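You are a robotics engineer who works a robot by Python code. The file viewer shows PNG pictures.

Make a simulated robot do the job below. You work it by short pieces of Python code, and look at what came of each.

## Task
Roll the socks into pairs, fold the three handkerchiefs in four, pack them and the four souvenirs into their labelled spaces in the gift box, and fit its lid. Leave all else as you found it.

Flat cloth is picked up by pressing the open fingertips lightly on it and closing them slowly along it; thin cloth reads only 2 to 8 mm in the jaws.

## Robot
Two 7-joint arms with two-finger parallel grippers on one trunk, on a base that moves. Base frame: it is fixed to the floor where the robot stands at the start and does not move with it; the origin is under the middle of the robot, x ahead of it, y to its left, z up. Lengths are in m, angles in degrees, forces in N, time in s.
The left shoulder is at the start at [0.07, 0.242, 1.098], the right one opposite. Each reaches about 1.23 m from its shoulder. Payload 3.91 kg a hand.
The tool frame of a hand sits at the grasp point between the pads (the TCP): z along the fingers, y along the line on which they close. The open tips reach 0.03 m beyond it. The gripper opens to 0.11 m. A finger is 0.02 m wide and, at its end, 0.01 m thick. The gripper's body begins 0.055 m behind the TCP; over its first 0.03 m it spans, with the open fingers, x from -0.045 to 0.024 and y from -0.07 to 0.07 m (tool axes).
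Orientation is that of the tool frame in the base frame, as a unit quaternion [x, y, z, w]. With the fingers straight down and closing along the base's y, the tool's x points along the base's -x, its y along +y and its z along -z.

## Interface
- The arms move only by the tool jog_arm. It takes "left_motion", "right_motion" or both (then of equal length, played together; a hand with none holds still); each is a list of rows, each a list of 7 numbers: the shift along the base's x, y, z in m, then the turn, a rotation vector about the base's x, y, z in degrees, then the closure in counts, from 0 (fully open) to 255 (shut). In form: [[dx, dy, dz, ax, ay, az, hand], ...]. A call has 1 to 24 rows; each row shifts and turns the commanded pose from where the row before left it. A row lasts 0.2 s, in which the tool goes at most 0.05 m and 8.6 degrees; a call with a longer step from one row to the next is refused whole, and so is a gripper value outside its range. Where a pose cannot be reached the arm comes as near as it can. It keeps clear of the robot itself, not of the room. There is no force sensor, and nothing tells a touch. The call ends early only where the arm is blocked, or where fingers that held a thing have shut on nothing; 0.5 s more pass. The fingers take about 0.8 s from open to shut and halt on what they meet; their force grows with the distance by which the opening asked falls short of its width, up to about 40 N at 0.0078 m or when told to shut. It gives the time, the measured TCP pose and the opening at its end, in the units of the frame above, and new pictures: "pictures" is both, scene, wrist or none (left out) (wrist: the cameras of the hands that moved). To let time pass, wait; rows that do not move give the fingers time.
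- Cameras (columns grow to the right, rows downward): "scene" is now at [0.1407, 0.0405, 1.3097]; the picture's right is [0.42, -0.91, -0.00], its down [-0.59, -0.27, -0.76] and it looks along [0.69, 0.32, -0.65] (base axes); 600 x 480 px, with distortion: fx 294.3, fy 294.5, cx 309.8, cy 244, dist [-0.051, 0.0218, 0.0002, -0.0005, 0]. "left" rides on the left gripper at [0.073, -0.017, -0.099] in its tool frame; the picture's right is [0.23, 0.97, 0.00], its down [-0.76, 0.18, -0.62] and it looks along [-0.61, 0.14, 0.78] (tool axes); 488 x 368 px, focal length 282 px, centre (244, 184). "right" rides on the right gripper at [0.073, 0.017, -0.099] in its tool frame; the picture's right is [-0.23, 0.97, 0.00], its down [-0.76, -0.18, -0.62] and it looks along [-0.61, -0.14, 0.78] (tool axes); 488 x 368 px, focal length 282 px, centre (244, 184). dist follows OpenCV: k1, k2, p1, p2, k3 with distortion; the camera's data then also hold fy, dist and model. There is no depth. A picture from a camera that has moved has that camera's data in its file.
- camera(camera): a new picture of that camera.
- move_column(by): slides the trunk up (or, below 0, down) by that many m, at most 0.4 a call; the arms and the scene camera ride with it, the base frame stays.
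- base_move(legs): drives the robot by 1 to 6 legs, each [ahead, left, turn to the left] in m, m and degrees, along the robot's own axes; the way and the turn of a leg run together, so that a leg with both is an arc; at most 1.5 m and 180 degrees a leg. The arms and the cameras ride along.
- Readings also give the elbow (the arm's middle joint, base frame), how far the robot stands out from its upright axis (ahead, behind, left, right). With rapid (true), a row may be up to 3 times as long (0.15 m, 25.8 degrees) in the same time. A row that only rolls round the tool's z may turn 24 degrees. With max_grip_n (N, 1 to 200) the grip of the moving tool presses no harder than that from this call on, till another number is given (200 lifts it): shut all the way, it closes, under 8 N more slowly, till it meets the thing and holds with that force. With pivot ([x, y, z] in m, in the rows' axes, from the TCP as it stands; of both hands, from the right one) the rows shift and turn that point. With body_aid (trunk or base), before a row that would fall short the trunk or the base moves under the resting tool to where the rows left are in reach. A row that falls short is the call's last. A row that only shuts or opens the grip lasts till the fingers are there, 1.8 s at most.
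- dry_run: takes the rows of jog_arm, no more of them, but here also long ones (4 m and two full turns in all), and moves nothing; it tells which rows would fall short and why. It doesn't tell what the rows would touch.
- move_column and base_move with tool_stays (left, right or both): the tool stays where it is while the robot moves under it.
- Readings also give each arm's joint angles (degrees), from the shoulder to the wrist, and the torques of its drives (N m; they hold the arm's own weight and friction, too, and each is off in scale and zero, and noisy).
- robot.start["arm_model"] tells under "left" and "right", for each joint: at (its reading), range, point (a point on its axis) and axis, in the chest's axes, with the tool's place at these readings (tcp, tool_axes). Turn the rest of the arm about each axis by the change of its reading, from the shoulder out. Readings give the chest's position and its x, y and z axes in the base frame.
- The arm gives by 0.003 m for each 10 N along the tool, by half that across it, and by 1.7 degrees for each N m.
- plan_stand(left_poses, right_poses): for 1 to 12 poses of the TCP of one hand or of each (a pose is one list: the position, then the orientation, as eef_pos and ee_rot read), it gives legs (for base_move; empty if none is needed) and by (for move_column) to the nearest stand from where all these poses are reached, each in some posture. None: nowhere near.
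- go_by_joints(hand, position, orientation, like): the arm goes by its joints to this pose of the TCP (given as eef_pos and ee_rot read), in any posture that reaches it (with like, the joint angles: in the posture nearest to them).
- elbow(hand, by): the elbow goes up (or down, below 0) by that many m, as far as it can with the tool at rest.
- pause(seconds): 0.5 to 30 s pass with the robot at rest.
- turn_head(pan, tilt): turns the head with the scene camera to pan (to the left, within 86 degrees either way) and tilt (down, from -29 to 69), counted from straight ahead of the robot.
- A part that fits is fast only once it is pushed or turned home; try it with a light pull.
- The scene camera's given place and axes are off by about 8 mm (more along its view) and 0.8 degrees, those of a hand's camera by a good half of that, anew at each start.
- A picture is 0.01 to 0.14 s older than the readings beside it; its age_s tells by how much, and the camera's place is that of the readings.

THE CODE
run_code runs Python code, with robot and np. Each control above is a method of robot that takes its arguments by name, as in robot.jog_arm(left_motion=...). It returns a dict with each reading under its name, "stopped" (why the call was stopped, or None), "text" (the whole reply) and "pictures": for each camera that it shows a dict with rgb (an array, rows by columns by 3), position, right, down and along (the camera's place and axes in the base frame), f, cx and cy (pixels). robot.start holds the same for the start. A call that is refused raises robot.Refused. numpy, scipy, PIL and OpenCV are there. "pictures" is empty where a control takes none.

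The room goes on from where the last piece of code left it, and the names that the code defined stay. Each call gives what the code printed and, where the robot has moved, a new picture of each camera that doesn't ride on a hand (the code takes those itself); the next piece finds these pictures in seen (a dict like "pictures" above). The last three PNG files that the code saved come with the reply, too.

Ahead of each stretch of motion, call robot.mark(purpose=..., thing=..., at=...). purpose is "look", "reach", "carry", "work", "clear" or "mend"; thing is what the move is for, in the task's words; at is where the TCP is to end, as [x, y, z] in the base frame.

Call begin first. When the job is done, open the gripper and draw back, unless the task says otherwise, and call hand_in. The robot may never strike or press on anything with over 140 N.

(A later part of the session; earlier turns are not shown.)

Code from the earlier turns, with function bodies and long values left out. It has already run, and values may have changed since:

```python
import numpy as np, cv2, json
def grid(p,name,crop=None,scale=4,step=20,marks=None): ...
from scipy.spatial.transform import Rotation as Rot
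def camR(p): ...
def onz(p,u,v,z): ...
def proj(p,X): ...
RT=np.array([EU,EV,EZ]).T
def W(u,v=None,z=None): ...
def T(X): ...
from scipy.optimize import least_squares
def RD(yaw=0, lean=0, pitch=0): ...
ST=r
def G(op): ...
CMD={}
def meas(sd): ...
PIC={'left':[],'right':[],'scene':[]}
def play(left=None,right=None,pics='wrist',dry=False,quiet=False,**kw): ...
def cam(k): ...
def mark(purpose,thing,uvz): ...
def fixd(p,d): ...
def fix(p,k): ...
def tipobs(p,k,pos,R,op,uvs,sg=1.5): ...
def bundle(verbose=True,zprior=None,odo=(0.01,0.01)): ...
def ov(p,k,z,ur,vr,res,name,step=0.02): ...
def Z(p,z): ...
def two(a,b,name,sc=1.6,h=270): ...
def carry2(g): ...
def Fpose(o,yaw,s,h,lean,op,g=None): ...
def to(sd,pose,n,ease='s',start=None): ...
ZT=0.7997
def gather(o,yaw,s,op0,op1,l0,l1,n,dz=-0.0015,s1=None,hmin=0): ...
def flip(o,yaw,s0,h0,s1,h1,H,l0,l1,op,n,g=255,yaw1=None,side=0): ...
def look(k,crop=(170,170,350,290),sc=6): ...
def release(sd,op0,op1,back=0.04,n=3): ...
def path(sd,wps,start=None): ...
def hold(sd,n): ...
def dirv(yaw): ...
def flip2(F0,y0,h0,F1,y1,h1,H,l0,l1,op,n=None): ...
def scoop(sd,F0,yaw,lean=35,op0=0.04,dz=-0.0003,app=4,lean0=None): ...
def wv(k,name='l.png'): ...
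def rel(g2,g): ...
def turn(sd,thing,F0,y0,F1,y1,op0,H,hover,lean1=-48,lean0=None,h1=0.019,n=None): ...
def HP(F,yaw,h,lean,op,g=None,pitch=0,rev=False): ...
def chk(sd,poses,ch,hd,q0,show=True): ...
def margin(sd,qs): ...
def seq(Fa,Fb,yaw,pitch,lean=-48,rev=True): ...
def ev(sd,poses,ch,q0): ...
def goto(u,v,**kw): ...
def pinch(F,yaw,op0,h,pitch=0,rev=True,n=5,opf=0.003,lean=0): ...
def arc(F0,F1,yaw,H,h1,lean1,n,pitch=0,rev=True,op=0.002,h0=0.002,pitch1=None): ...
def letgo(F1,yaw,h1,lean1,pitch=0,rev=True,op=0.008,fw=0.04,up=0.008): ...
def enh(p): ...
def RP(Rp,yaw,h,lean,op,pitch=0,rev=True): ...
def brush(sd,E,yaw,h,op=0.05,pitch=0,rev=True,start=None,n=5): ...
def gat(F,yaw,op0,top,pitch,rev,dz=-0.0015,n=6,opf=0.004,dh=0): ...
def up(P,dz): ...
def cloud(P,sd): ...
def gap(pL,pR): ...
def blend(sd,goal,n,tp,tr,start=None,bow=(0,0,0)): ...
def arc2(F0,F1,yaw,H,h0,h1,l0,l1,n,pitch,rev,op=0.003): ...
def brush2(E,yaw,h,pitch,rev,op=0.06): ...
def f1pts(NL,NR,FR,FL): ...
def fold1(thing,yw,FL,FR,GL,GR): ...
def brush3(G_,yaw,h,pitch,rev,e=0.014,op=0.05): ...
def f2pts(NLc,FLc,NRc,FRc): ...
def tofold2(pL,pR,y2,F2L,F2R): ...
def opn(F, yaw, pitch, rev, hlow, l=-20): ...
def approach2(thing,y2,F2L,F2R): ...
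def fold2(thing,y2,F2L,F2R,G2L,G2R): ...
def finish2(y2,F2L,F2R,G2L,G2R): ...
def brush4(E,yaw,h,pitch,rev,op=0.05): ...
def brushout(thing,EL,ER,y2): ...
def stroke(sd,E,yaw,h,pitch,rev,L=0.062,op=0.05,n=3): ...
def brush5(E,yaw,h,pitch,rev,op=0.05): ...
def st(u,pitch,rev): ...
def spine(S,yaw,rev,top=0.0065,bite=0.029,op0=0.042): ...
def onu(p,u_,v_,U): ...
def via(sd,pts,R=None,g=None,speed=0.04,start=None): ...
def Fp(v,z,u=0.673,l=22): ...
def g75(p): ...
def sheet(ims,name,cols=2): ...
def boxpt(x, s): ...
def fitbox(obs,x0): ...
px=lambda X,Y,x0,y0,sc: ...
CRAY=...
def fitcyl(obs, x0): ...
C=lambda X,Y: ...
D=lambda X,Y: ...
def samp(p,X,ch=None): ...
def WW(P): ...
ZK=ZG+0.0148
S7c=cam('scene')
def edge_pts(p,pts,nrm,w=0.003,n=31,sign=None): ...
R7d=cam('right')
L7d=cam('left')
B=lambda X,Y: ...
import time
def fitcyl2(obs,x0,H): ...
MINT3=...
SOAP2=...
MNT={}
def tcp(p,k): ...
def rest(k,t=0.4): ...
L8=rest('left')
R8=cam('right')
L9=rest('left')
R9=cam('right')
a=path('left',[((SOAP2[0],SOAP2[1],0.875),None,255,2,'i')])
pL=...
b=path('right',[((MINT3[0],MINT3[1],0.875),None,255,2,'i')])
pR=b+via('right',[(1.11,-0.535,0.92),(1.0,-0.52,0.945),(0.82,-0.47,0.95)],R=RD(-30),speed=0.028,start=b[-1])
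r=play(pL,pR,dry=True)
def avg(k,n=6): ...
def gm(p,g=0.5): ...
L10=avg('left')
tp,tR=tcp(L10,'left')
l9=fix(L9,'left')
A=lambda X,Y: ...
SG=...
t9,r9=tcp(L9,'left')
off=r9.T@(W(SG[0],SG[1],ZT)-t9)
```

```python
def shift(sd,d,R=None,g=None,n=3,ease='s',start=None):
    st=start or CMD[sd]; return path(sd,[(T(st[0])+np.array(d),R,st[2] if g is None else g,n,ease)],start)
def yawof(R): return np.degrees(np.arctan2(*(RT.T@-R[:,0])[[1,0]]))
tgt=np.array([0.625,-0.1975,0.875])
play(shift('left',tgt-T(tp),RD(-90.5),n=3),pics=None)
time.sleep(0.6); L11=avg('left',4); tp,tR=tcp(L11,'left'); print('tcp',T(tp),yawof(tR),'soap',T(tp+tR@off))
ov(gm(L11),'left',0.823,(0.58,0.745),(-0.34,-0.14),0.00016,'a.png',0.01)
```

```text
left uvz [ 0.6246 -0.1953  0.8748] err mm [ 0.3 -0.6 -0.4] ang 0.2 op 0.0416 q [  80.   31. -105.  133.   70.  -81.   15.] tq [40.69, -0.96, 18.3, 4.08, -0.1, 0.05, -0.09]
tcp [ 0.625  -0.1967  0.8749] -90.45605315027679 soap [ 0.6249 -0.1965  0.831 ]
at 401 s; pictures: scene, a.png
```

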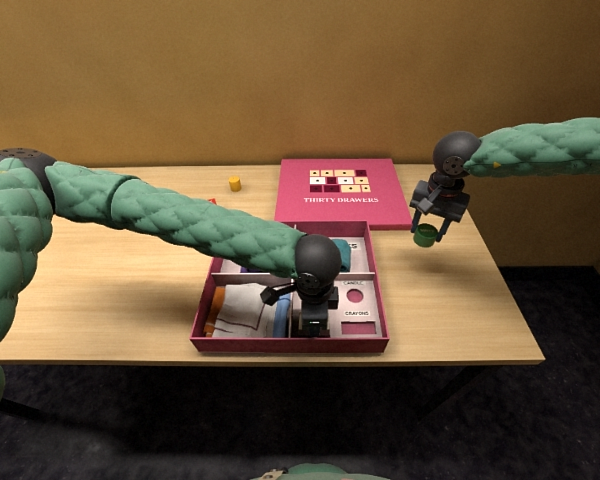

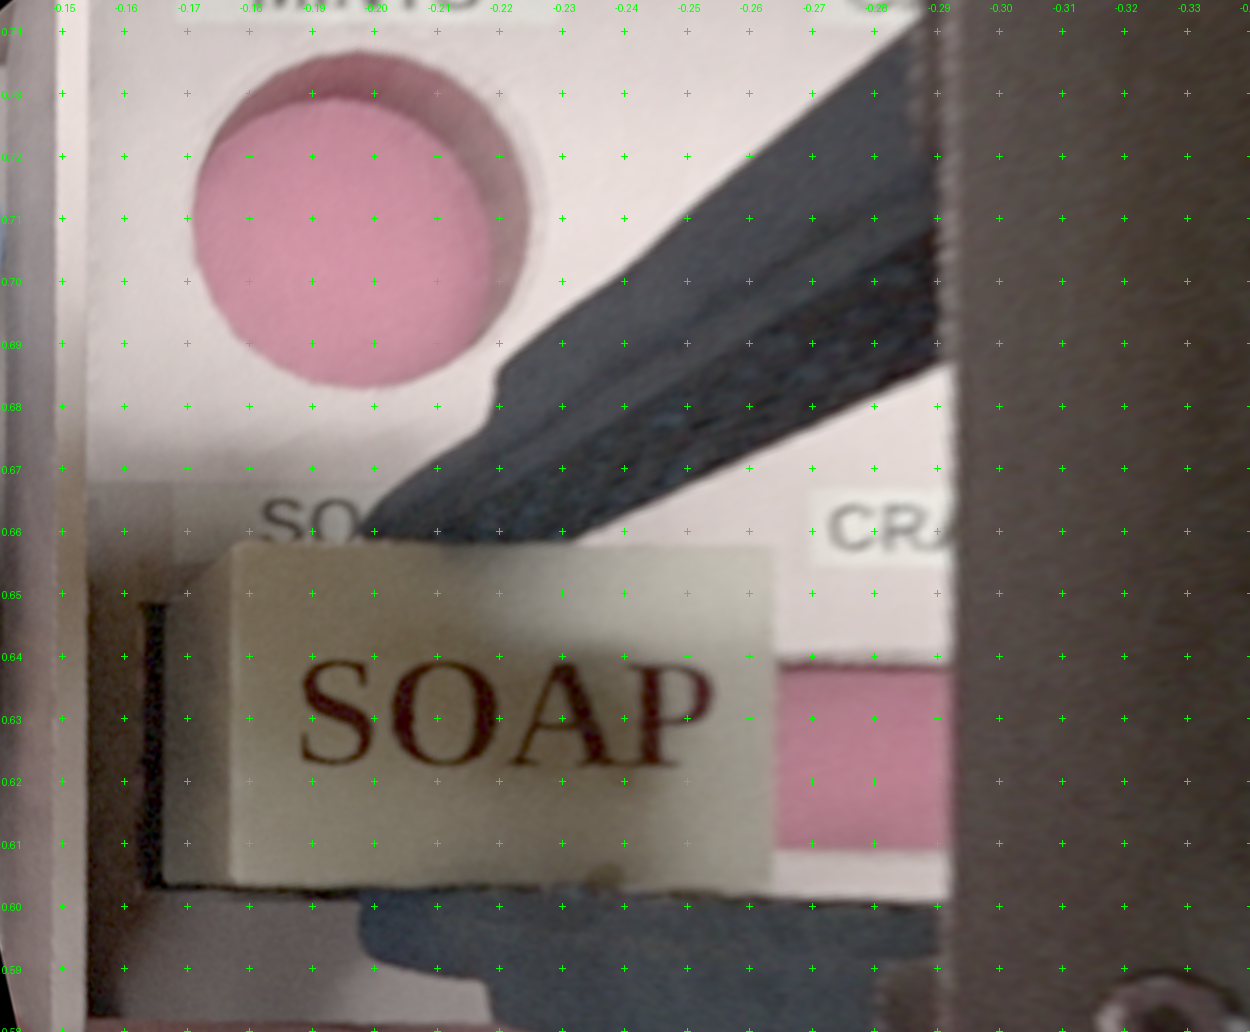

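```python
print(MNT['left'][0],MNT['right'][0])
play(shift('left',(0.0004,-0.0006,-0.0172),n=4),pics=None)
time.sleep(0.5); L12=avg('left',3); tp,tR=tcp(L12,'left'); print('tcp',T(tp),yawof(tR),'soap',T(tp+tR@off))
grid(gm(L12),'a.png',(130,0,370,240),4,0)
```

```text
[ 0.0739 -0.0178 -0.0985] [ 0.0736  0.017  -0.0998]
left uvz [ 0.6248 -0.196   0.8587] err mm [ 0.1 -0.7  0.7] ang 0.0 op 0.0416 q [  79.   30. -106.  133.   68.  -81.   15.] tq [39.46, -0.36, 16.12, 3.63, -0.25, -0.06, -0.06]
tcp [ 0.625  -0.1976  0.8589] -90.4636409262939 soap [ 0.625  -0.1974  0.8149]
at 403 s; pictures: scene, a.png
```

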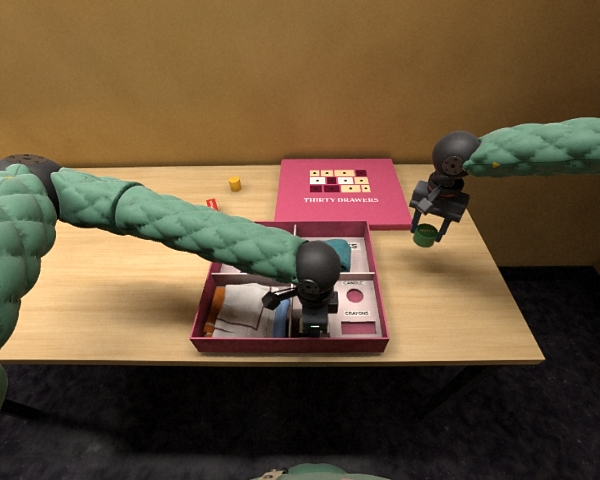

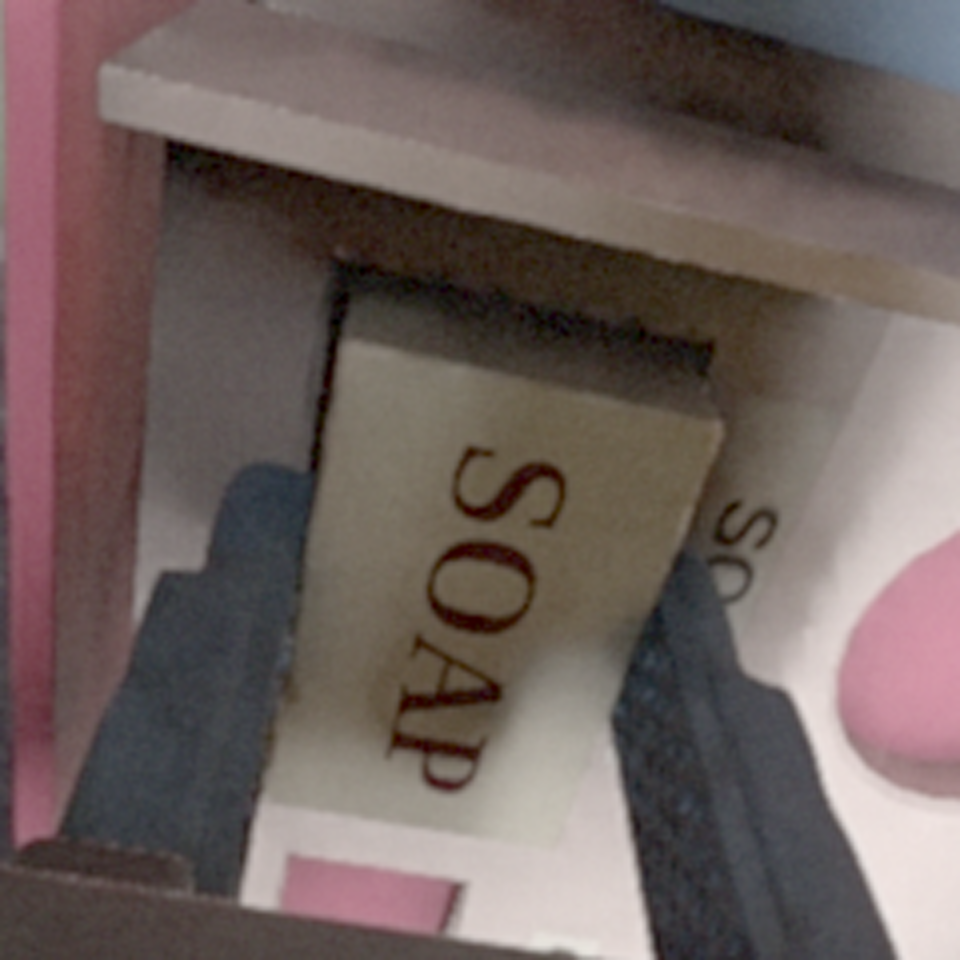

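```python
mark('clear','the soap',(0.63,-0.195,0.92))
a=path('left',[(None,None,G(0.049),1)]); a+=shift('left',(0,0,0.035),g=G(0.049),n=2,ease='i',start=a[-1])
play(a,pics='wrist',quiet=True); La=PIC['left'][-1]
mark('carry','the mints',(0.709,-0.1977,0.859))
pL=via('left',[(0.64,-0.185,0.93),(0.72,-0.12,0.945),(0.97,0.09,0.935),(CRAY[0]-0.003,CRAY[1],0.895)],R=RD(CRAY[2]),g=G(0.05),speed=0.04)
pR=hold('right',3)+via('right',[(0.76,-0.30,0.945),(0.715,-0.21,0.925),(0.7095,-0.1975,0.90)],speed=0.03)
print(len(pL),len(pR),gap(pL,pR))
r=play(pL,pR,dry=True)
if 'every row' in r['text'] and gap(pL,pR).min()>0.04:
    play(pL,pR)
    time.sleep(0.6); R11=avg('right');L13=avg('left',3)
    tp,tR=tcp(R11,'right'); print('tcp',T(tp),yawof(tR))
    ov(gm(R11,0.6),'right',0.823,(0.59,0.76),(-0.34,-0.14),0.00018,'a.png',0.01)
    grid(g75(L13),'b.png',(130,0,370,220),4,20); grid(gm(R11,0.6),'c.png',(120,0,360,240),4,20)
```

```text
17 15 [0.17  0.182 0.198 0.189 0.168 0.152 0.146 0.144 0.15  0.169 0.181 0.199 0.218 0.231 0.246 0.262 0.278]
every row is in reach
left uvz [1.0351 0.1236 0.8943] err mm [ 0.4 -1.4 -0.7] ang 0.4 op 0.0496 q [ 82.  47. -94.  87.  84. -79.  62.] tq [49.55, 1.31, 22.98, 0.45, 0.05, 0.11, -0.07]
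right uvz [ 0.7098 -0.1986  0.8996] err mm [ 0.3 -1.1 -0.4] ang 0.5 op 0.0508 q [  97.   28. -116.  126.  -99.   68.  -52.] tq [42.0, 1.07, 17.14, 3.09, 0.29, -0.15, 0.26]
tcp [ 0.7099 -0.1986  0.8996] -30.186878524336105
at 409 s; pictures: scene, a.png, b.png, c.png
```

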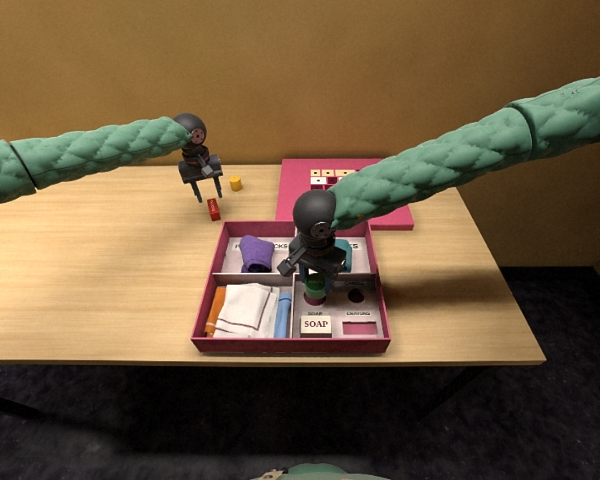

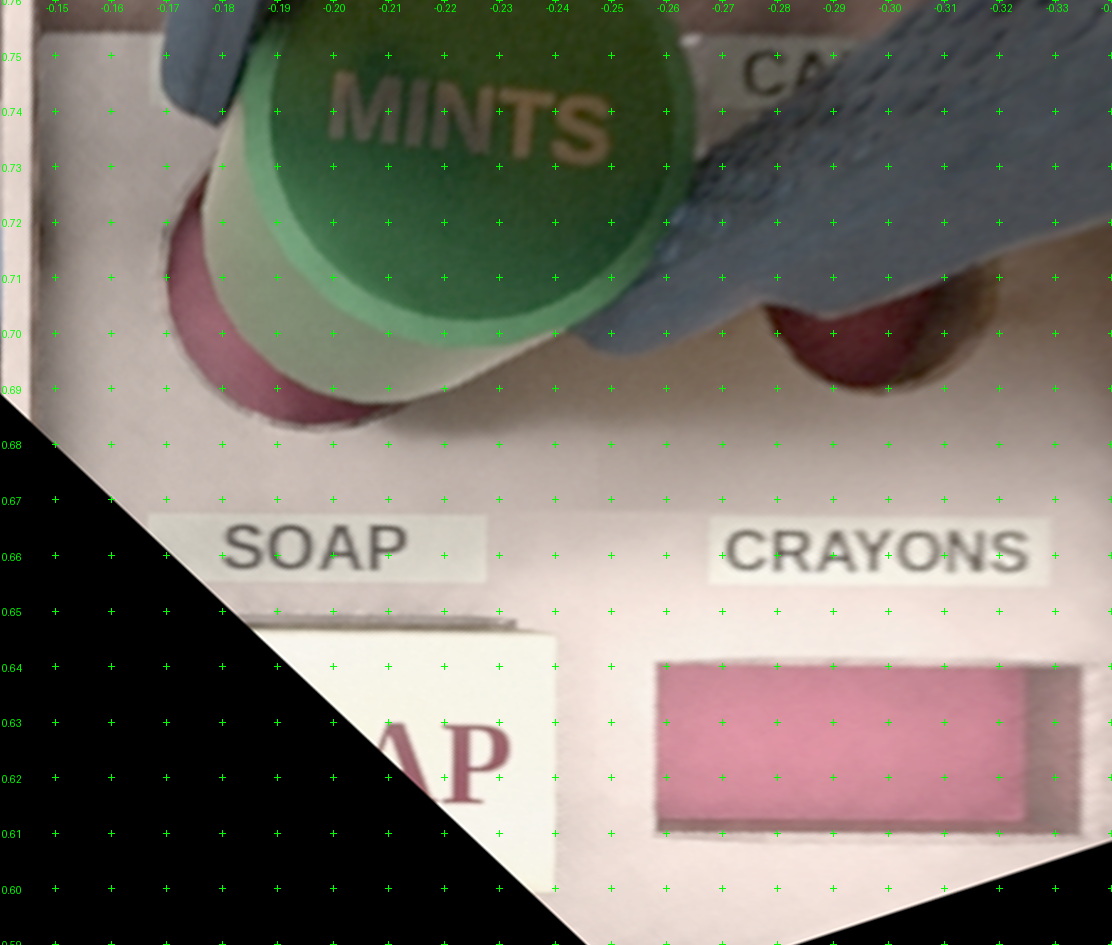

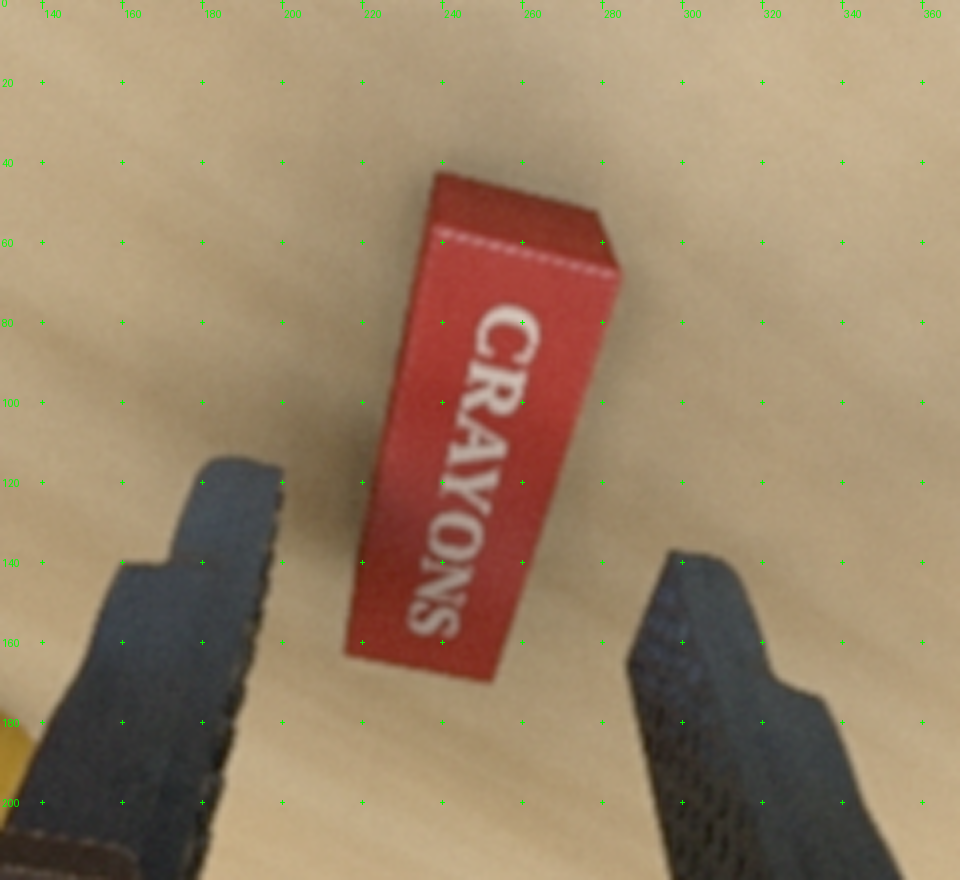

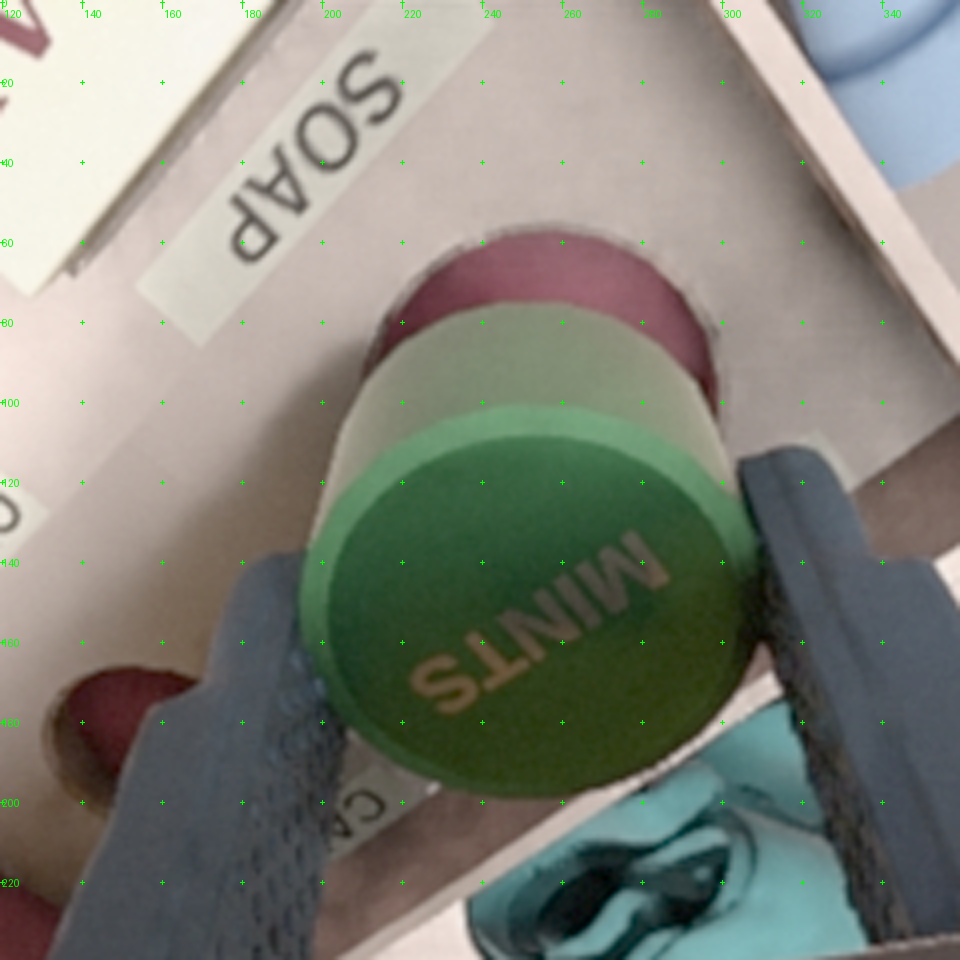

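```python
def fitcyl3(obs,x0,zb,H):
    f=lambda x:[(np.hypot(*(T(onz(p,a,b,zb+H*t))[:2]-x[:2]))-x[2]/2)*1000 for p,t,a,b in obs]
    r=least_squares(f,x0,x_scale=0.01); print(np.round(r.x,4),np.round(r.fun,1)); return r.x
r11=fix(R11,'right'); B=lambda X,Y:px(X,Y,120,0,4)
tpR,tRR=tcp(R11,'right'); zb=tpR[2]-(tcp(R9,'right')[0][2]-ZT); print(zb)
MI=fitcyl3([(r11,1,*B(*q)) for q in[(535,404),(640,425),(720,480),(765,590),(740,690),(660,765),(535,798),(420,770),(345,715),(301,600),(340,500),(420,432)]]+[(r11,0,*B(*q)) for q in[(530,302),(450,315),(385,360),(620,322),(690,380)]],[0.71,-0.198,0.05],zb,0.030)
MH=fitcyl3([(r11,0,*B(*q)) for q in[(545,230),(470,246),(410,290),(378,345),(620,246),(680,290),(712,350)]],[0.71,-0.198,0.05],0.823,0)
l13=fix(L13,'left'); A=lambda X,Y:px(X,Y,130,0,4)
CR2=fitbox([(l13,(-1,-1,1),*A(432,227),1),(l13,(-1,1,1),*A(622,272),1),(l13,(1,-1,1),*A(344,653),1),(l13,(1,1,1),*A(492,684),1),(l13,(-1,-1,0),*A(438,170),1),(l13,(-1,1,0),*A(599,210),1)],CRAY)
tpL,tRL=tcp(L13,'left'); print(T(tpL),yawof(tRL))
```

```text
0.8553199975620001
[ 0.7078 -0.1976  0.0514] [-0.2 -0.2 -0.  -0.1  0.1  0.1  0.2 -0.4 -0.1  0.1 -0.4 -0.3  0.2  0.6  0.5  0.  -0.2]
[ 0.7103 -0.197   0.0545] [-0.   0.   0.1 -0.1 -0.1  0.1 -0. ]
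[ 1.0369  0.1252 20.2393  0.072   0.0268  0.0333] [ 0.4 -0.3 -0.1  0.2 -0.   0.3  0.2 -0.3 -0.3 -0.2 -0.2  0.2]
[1.0351 0.1236 0.8944] 20.518396016349854
at 409 s; pictures: none, as the robot has not moved
```

```python
offR=tRR.T@(W(MI[0],MI[1],zb)-tpR); print(offR)
pR=shift('right',(MH[0]-MI[0],MH[1]-MI[1],0.830-zb),n=4)
pL=shift('left',np.array([CR2[0],CR2[1],ZK+0.001])-T(tpL),RD(CR2[2]),G(0.045),n=4)
play(pL,pR,pics=None)
time.sleep(0.5); R12=avg('right',4);L14=cam('left')
tpR,tRR=tcp(R12,'right'); print('tin',T(tpR+tRR@offR))
ov(gm(R12,0.6),'right',0.823,(0.66,0.76),(-0.25,-0.14),0.00012,'a.png',0.01); grid(g75(L14),'b.png',(130,20,370,240),4,20)
```

```text
[0.0022 0.0002 0.0443]
left uvz [1.0377 0.1252 0.8452] err mm [ 1.2 -1.4 -0.9] ang 0.3 op 0.0466 q [ 79.  46. -96.  85.  83. -76.  60.] tq [50.34, 1.79, 22.62, 0.79, -0.05, 0.09, -0.06]
right uvz [ 0.7132 -0.198   0.8742] err mm [ 1.1 -1.1 -0.5] ang 0.5 op 0.0508 q [  95.   27. -117.  124. -101.   67.  -52.] tq [42.2, 1.71, 16.84, 3.7, 0.41, -0.2, 0.25]
tin [ 0.711  -0.1969  0.8298]
at 410 s; pictures: scene, a.png, b.png
```

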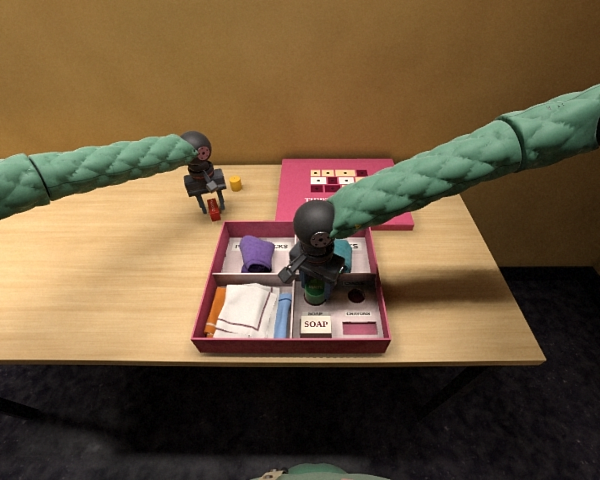

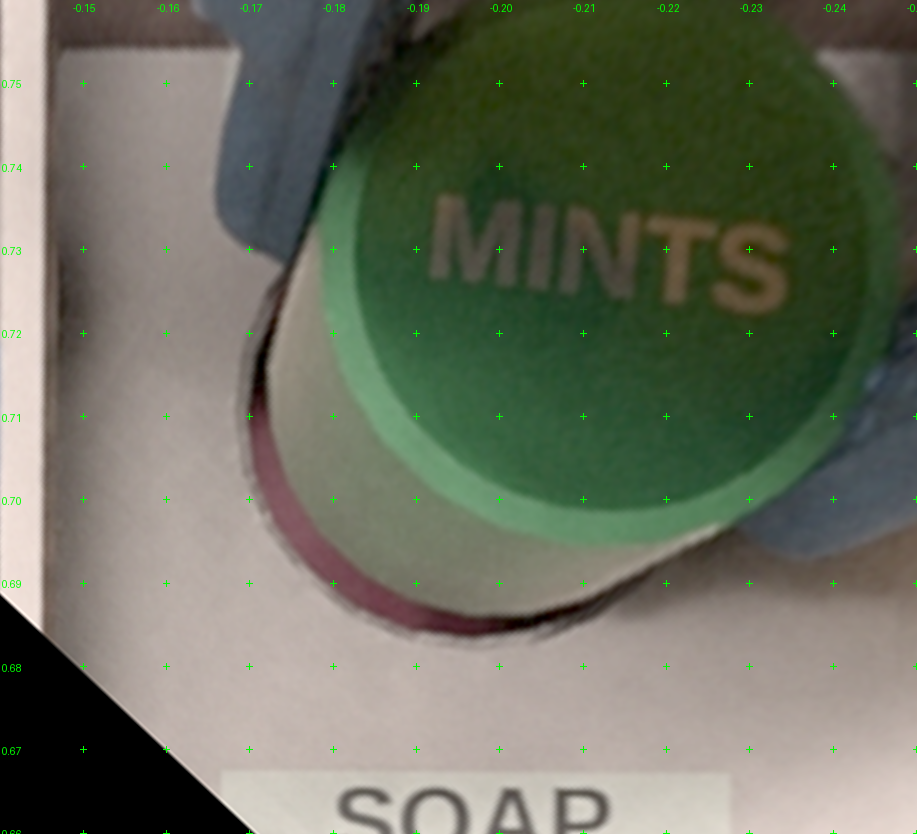

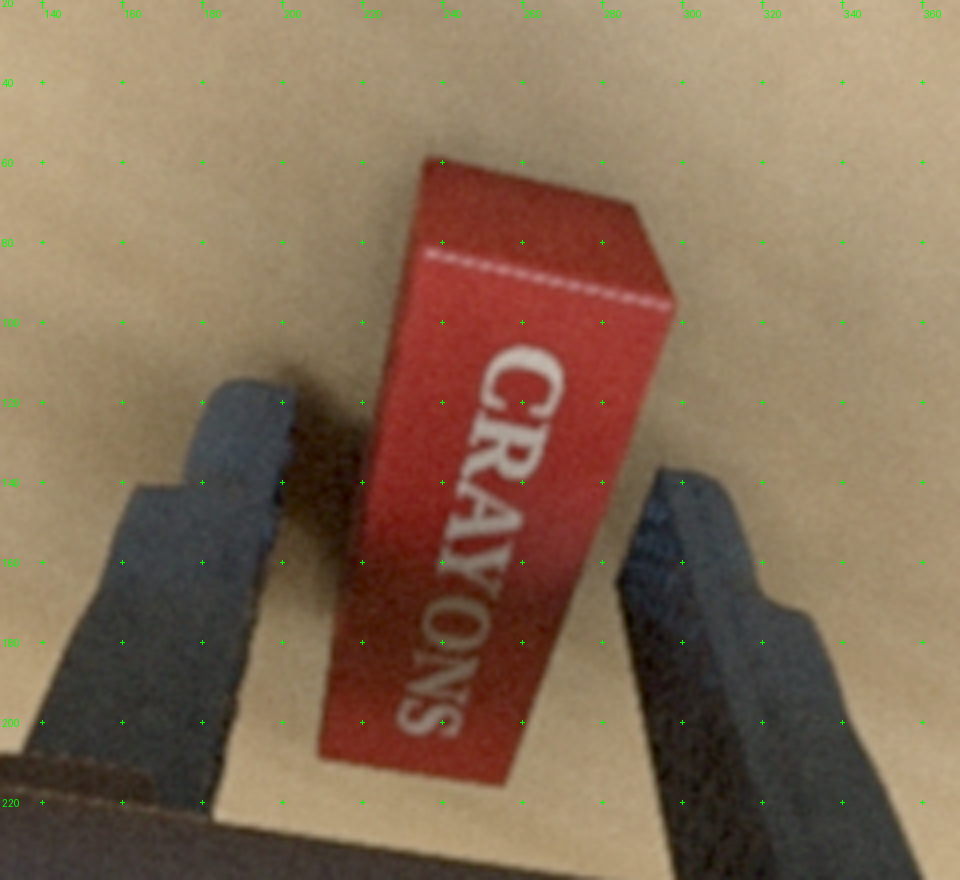

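```python
pR=shift('right',(-0.0003,0,-0.0158),n=4)
pL=path('left',[(None,None,255,4)])
play(pL,pR,pics=None)
time.sleep(0.7); R13=avg('right',2);L15=avg('left',2)
tpR,tRR=tcp(R13,'right'); print('tin',T(tpR+tRR@offR))
grid(gm(R13,0.6),'a.png',(120,0,360,240),4,0); grid(g75(L15),'b.png',(130,20,370,240),4,20)
```

```text
left uvz [1.0376 0.1258 0.8453] err mm [ 1.  -0.8 -0.8] ang 0.3 op 0.0315 q [ 79.  46. -95.  85.  83. -76.  60.] tq [49.79, 0.79, 23.24, 0.67, 0.08, -0.02, -0.07]
right uvz [ 0.7125 -0.1979  0.8594] err mm [ 0.7 -0.9  0.5] ang 0.4 op 0.0508 q [  94.   27. -118.  124. -102.   66.  -51.] tq [40.38, 1.31, 15.05, 3.44, 0.45, -0.22, 0.23]
tin [ 0.7105 -0.1967  0.8151]
at 411 s; pictures: scene, a.png, b.png
```

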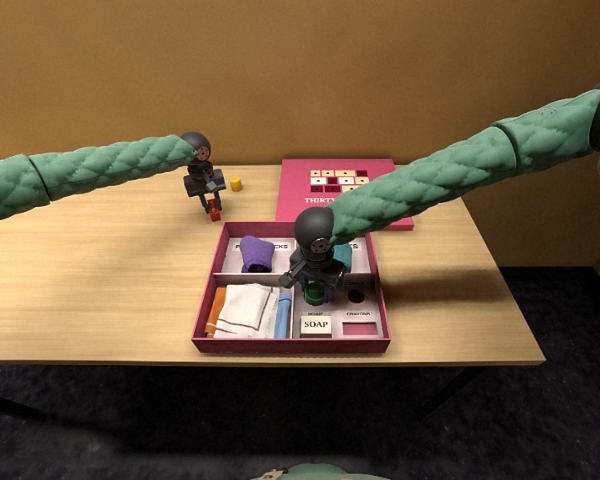

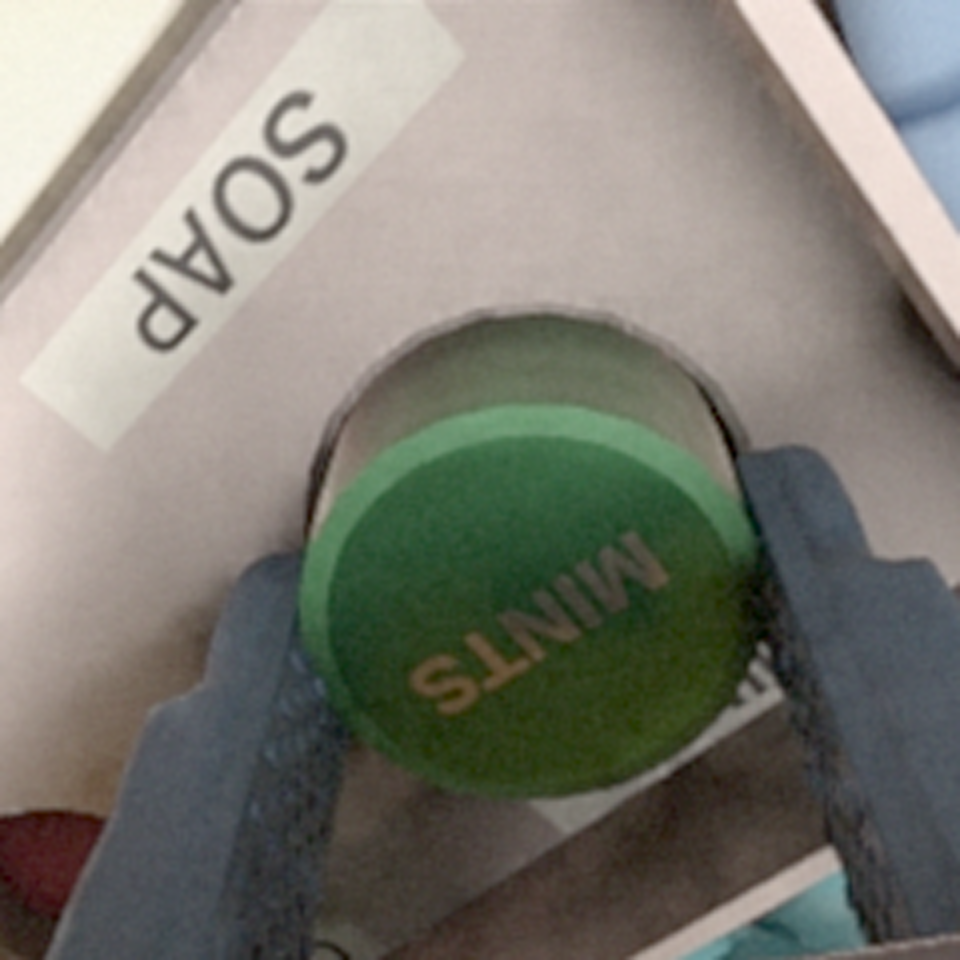

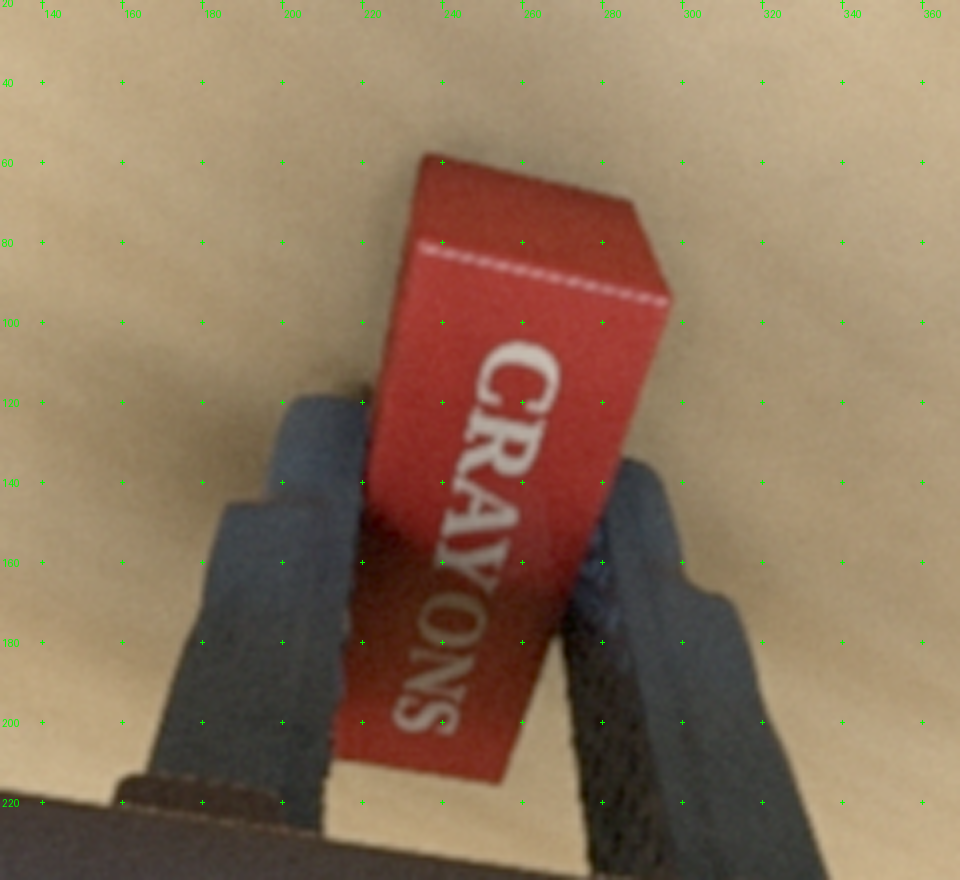

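```python
mark('clear','the mints',(0.715,-0.205,0.92))
play(hold('left',1),path('right',[(None,None,G(0.059),1)]),pics=None)
L15=rest('left'); print(ST['left_opening'],ST['right_opening'])
assert ST['left_opening']<0.029 and ST['right_opening']>0.055
l15=fix(L15,'left'); grid(g75(L15),'b.png',(130,20,370,240),4,20)
mark('carry','the crayons',(0.6245,-0.2975,0.86))
a=shift('left',(0,0,0.03),n=2,ease='i')
pL=a+via('left',[(1.01,0.11,0.925),(0.93,0.03,0.95),(0.70,-0.22,0.948),(0.636,-0.288,0.928),(0.6235,-0.2955,0.905)],R=RD(-90.5),speed=0.039,start=a[-1])
b=shift('right',(0,0,0.035),n=2,ease='i')
pR=b+via('right',[(0.73,-0.215,0.93),(0.82,-0.32,0.95),(1.08,-0.50,0.945),(1.14,-0.525,0.92)],R=RD(-90),g=G(0.11),speed=0.04,start=b[-1])
print(len(pL),len(pR),gap(pL,pR))
r=play(pL,pR,dry=True)
if 'every row' in r['text'] and gap(pL,pR).min()>0.04:
    play(pL,pR)
    time.sleep(0.6); L16=avg('left');R14=avg('right',2);S16=avg('scene',3)
    tp,tR=tcp(L16,'left'); print('tcp',T(tp),yawof(tR))
    ov(gm(L16,0.55),'left',0.823,(0.58,0.745),(-0.36,-0.2),0.00016,'a.png',0.01)
```

```text
left uvz [1.0373 0.1252 0.8455] err mm [ 0.8 -1.4 -0.6] ang 0.3 op 0.0274 q [ 79.  46. -95.  85.  83. -76.  60.] tq [49.5, 1.6, 22.79, 0.3, 0.08, 0.01, -0.1]
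right uvz [ 0.7125 -0.198   0.8582] err mm [ 0.7 -1.1 -0.7] ang 0.4 op 0.0588 q [  94.   27. -118.  124. -103.   66.  -51.] tq [41.52, 2.35, 15.87, 2.91, 0.31, -0.33, 0.25]
0.0274 0.0588
21 19 [0.278 0.278 0.275 0.269 0.254 0.244 0.223 0.205 0.184 0.159 0.156 0.18  0.223 0.258 0.281 0.312 0.342 0.362 0.386 0.395 0.404]
every row is in reach
left uvz [ 0.6238 -0.2972  0.9047] err mm [ 0.3 -1.7 -0.3] ang 0.2 op 0.0274 q [  82.   18. -102.  128.   75.  -83.   21.] tq [43.63, -1.48, 20.61, 3.02, 0.1, 0.06, -0.12]
right uvz [ 1.1402 -0.5265  0.9193] err mm [ 0.2 -1.5 -0.7] ang 0.6 op 0.1098 q [  94.   36. -114.   68.  -78.   72.  -60.] tq [53.15, 0.21, 17.89, -2.29, 0.3, -0.12, 0.18]
tcp [ 0.6242 -0.2984  0.9048] -90.55174884636537
at 418 s; pictures: scene, b.png, a.png
```

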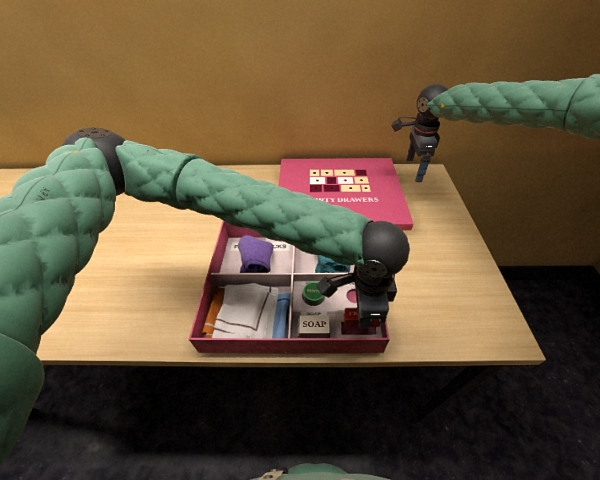

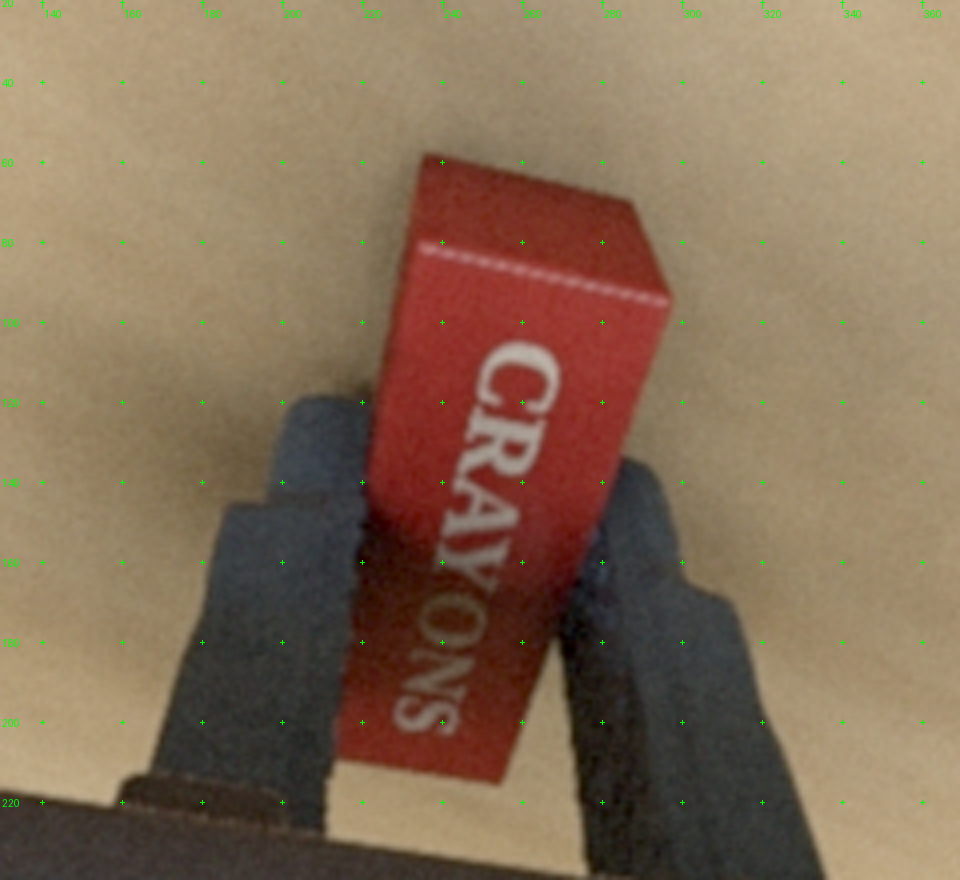

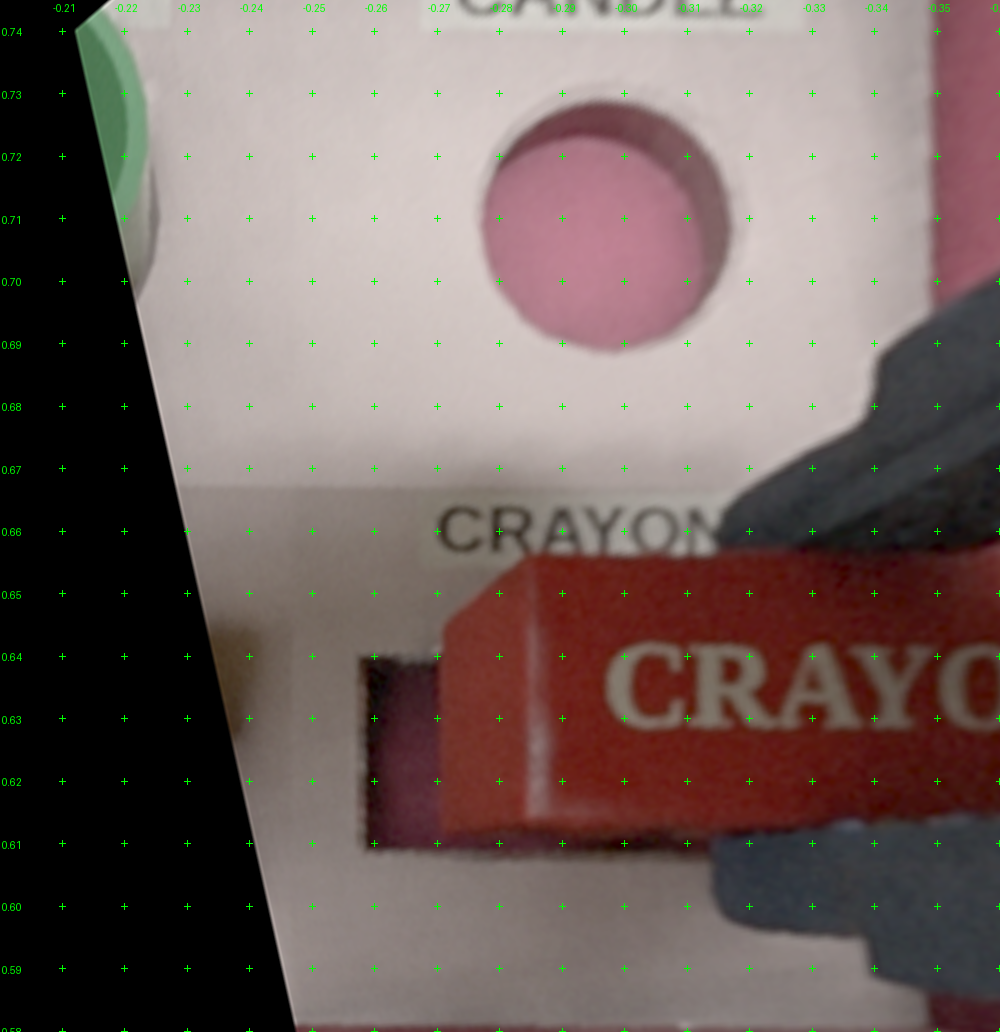

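```python
A=lambda X,Y:px(X,Y,130,20,4)
CG=fitbox([(l15,(-1,-1,1),*A(415,244),1),(l15,(-1,1,1),*A(673,301),1),(l15,(1,1,1),*A(502,785),1),(l15,(-1,-1,0),*A(424,152),1),(l15,(-1,1,0),*A(633,201),1)],CR2)
t9,r9=tcp(L15,'left'); off=r9.T@(W(CG[0],CG[1],ZT)-t9); dy=CG[2]-yawof(r9); print('offset',off,'dyaw',dy)
cur=T(tp+tR@off); print(cur)
# check against the present picture
mk=[proj(fix(L16,'left'),tp+tR@(r9.T@(boxpt(CG,s_)-t9)))[0] for s_ in[(-1,-1,1),(-1,1,1),(1,1,1),(-1,-1,0),(-1,1,0),(1,-1,1)]]
grid(gm(L16,0.55),'b.png',(180,10,330,230),5,0,marks=mk)
d=np.array([0.624,-0.2965,0.830])-cur; print(d)
assert abs(dy)<1.5 and np.abs(d[:2]).max()<0.004
play(shift('left',d,RD(-90.6-dy),n=3),pics=None)
time.sleep(0.6); L17=avg('left',4); tp,tR=tcp(L17,'left'); print('tcp',T(tp),yawof(tR)+dy,'box',T(tp+tR@off))
ov(gm(L17,0.5),'left',0.823,(0.59,0.67),(-0.35,-0.24),0.00011,'a.png',0.01)
```

```text
[ 1.0365  0.1247 20.2988  0.0719  0.027   0.0333] [ 0.2 -0.1 -0.1  0.1  0.1  0.  -0.2 -0.1 -0.1  0.1]
offset [ 0.0009 -0.0001  0.0458] dyaw 0.32416360238730846
[ 0.6239 -0.2975  0.859 ]
[ 0.0001  0.001  -0.029 ]
left uvz [ 0.6248 -0.2959  0.8757] err mm [ 1.2 -1.4 -0.3] ang 0.3 op 0.0274 q [  81.   18. -104.  126.   72.  -82.   20.] tq [43.44, -1.52, 20.43, 3.77, -0.04, -0.03, -0.02]
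tcp [ 0.6249 -0.2973  0.8758] -90.72929919795612 box [ 0.6245 -0.2963  0.83  ]
at 419 s; pictures: scene, b.png, a.png
```

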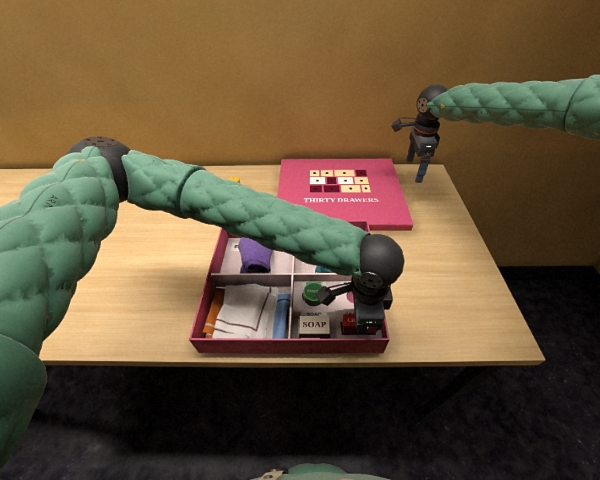

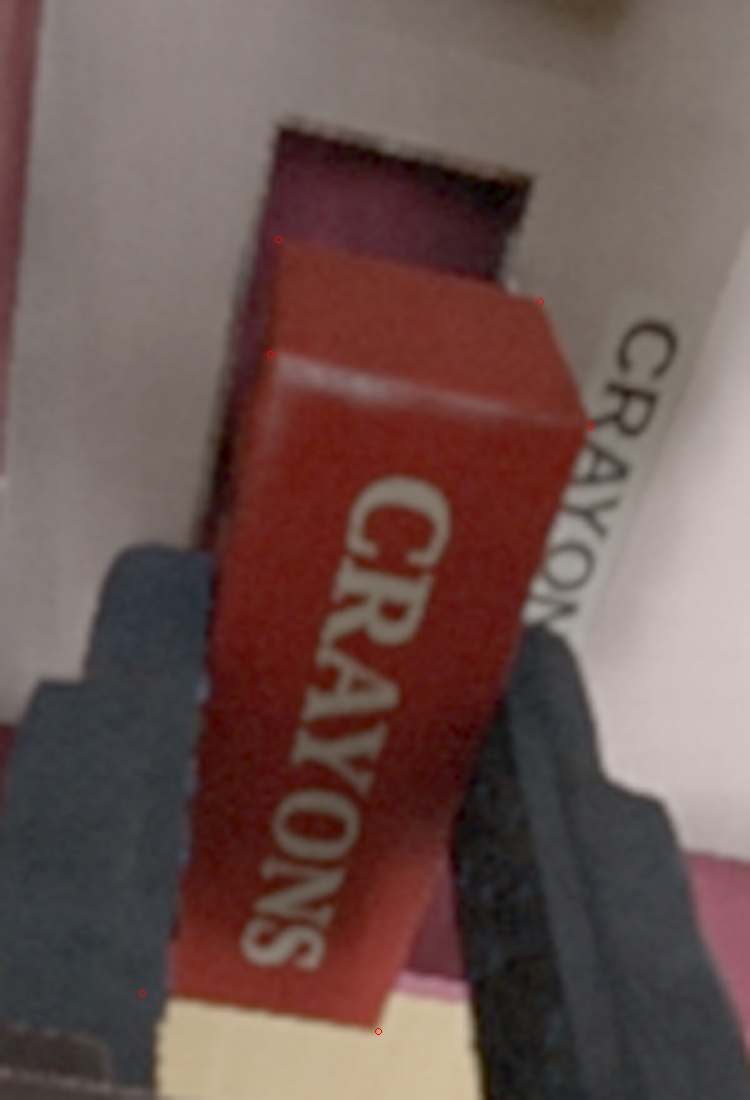

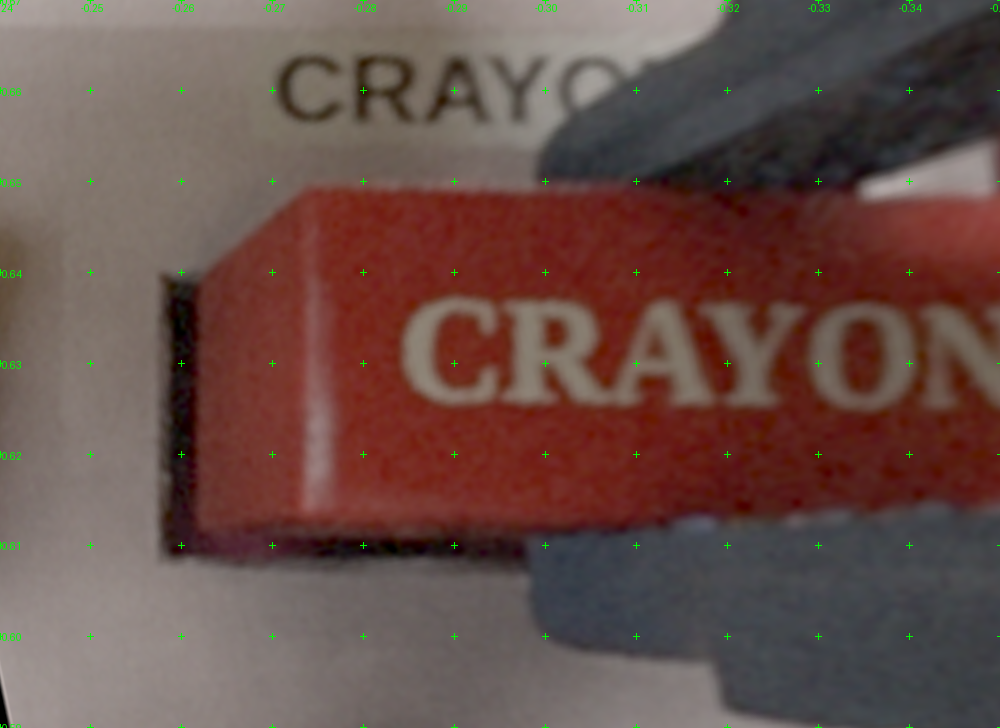

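```python
play(shift('left',(-0.0007,0,-0.0157),n=4),pics=None)
time.sleep(0.4); L18=avg('left',2); tp,tR=tcp(L18,'left'); print('box',T(tp+tR@off))
grid(gm(L18,0.55),'a.png',(150,10,350,230),4,0)
grid(g75(S16),'b.png',(222,168,252,198),18,5)
```

```text
left uvz [ 0.624  -0.2957  0.8613] err mm [ 1.1 -1.2  1. ] ang 0.4 op 0.0274 q [  80.   18. -105.  126.   71.  -82.   20.] tq [41.19, -1.89, 19.02, 3.43, 0.01, 0.16, -0.07]
box [ 0.6242 -0.2958  0.8155]
at 420 s; pictures: scene, a.png, b.png
```

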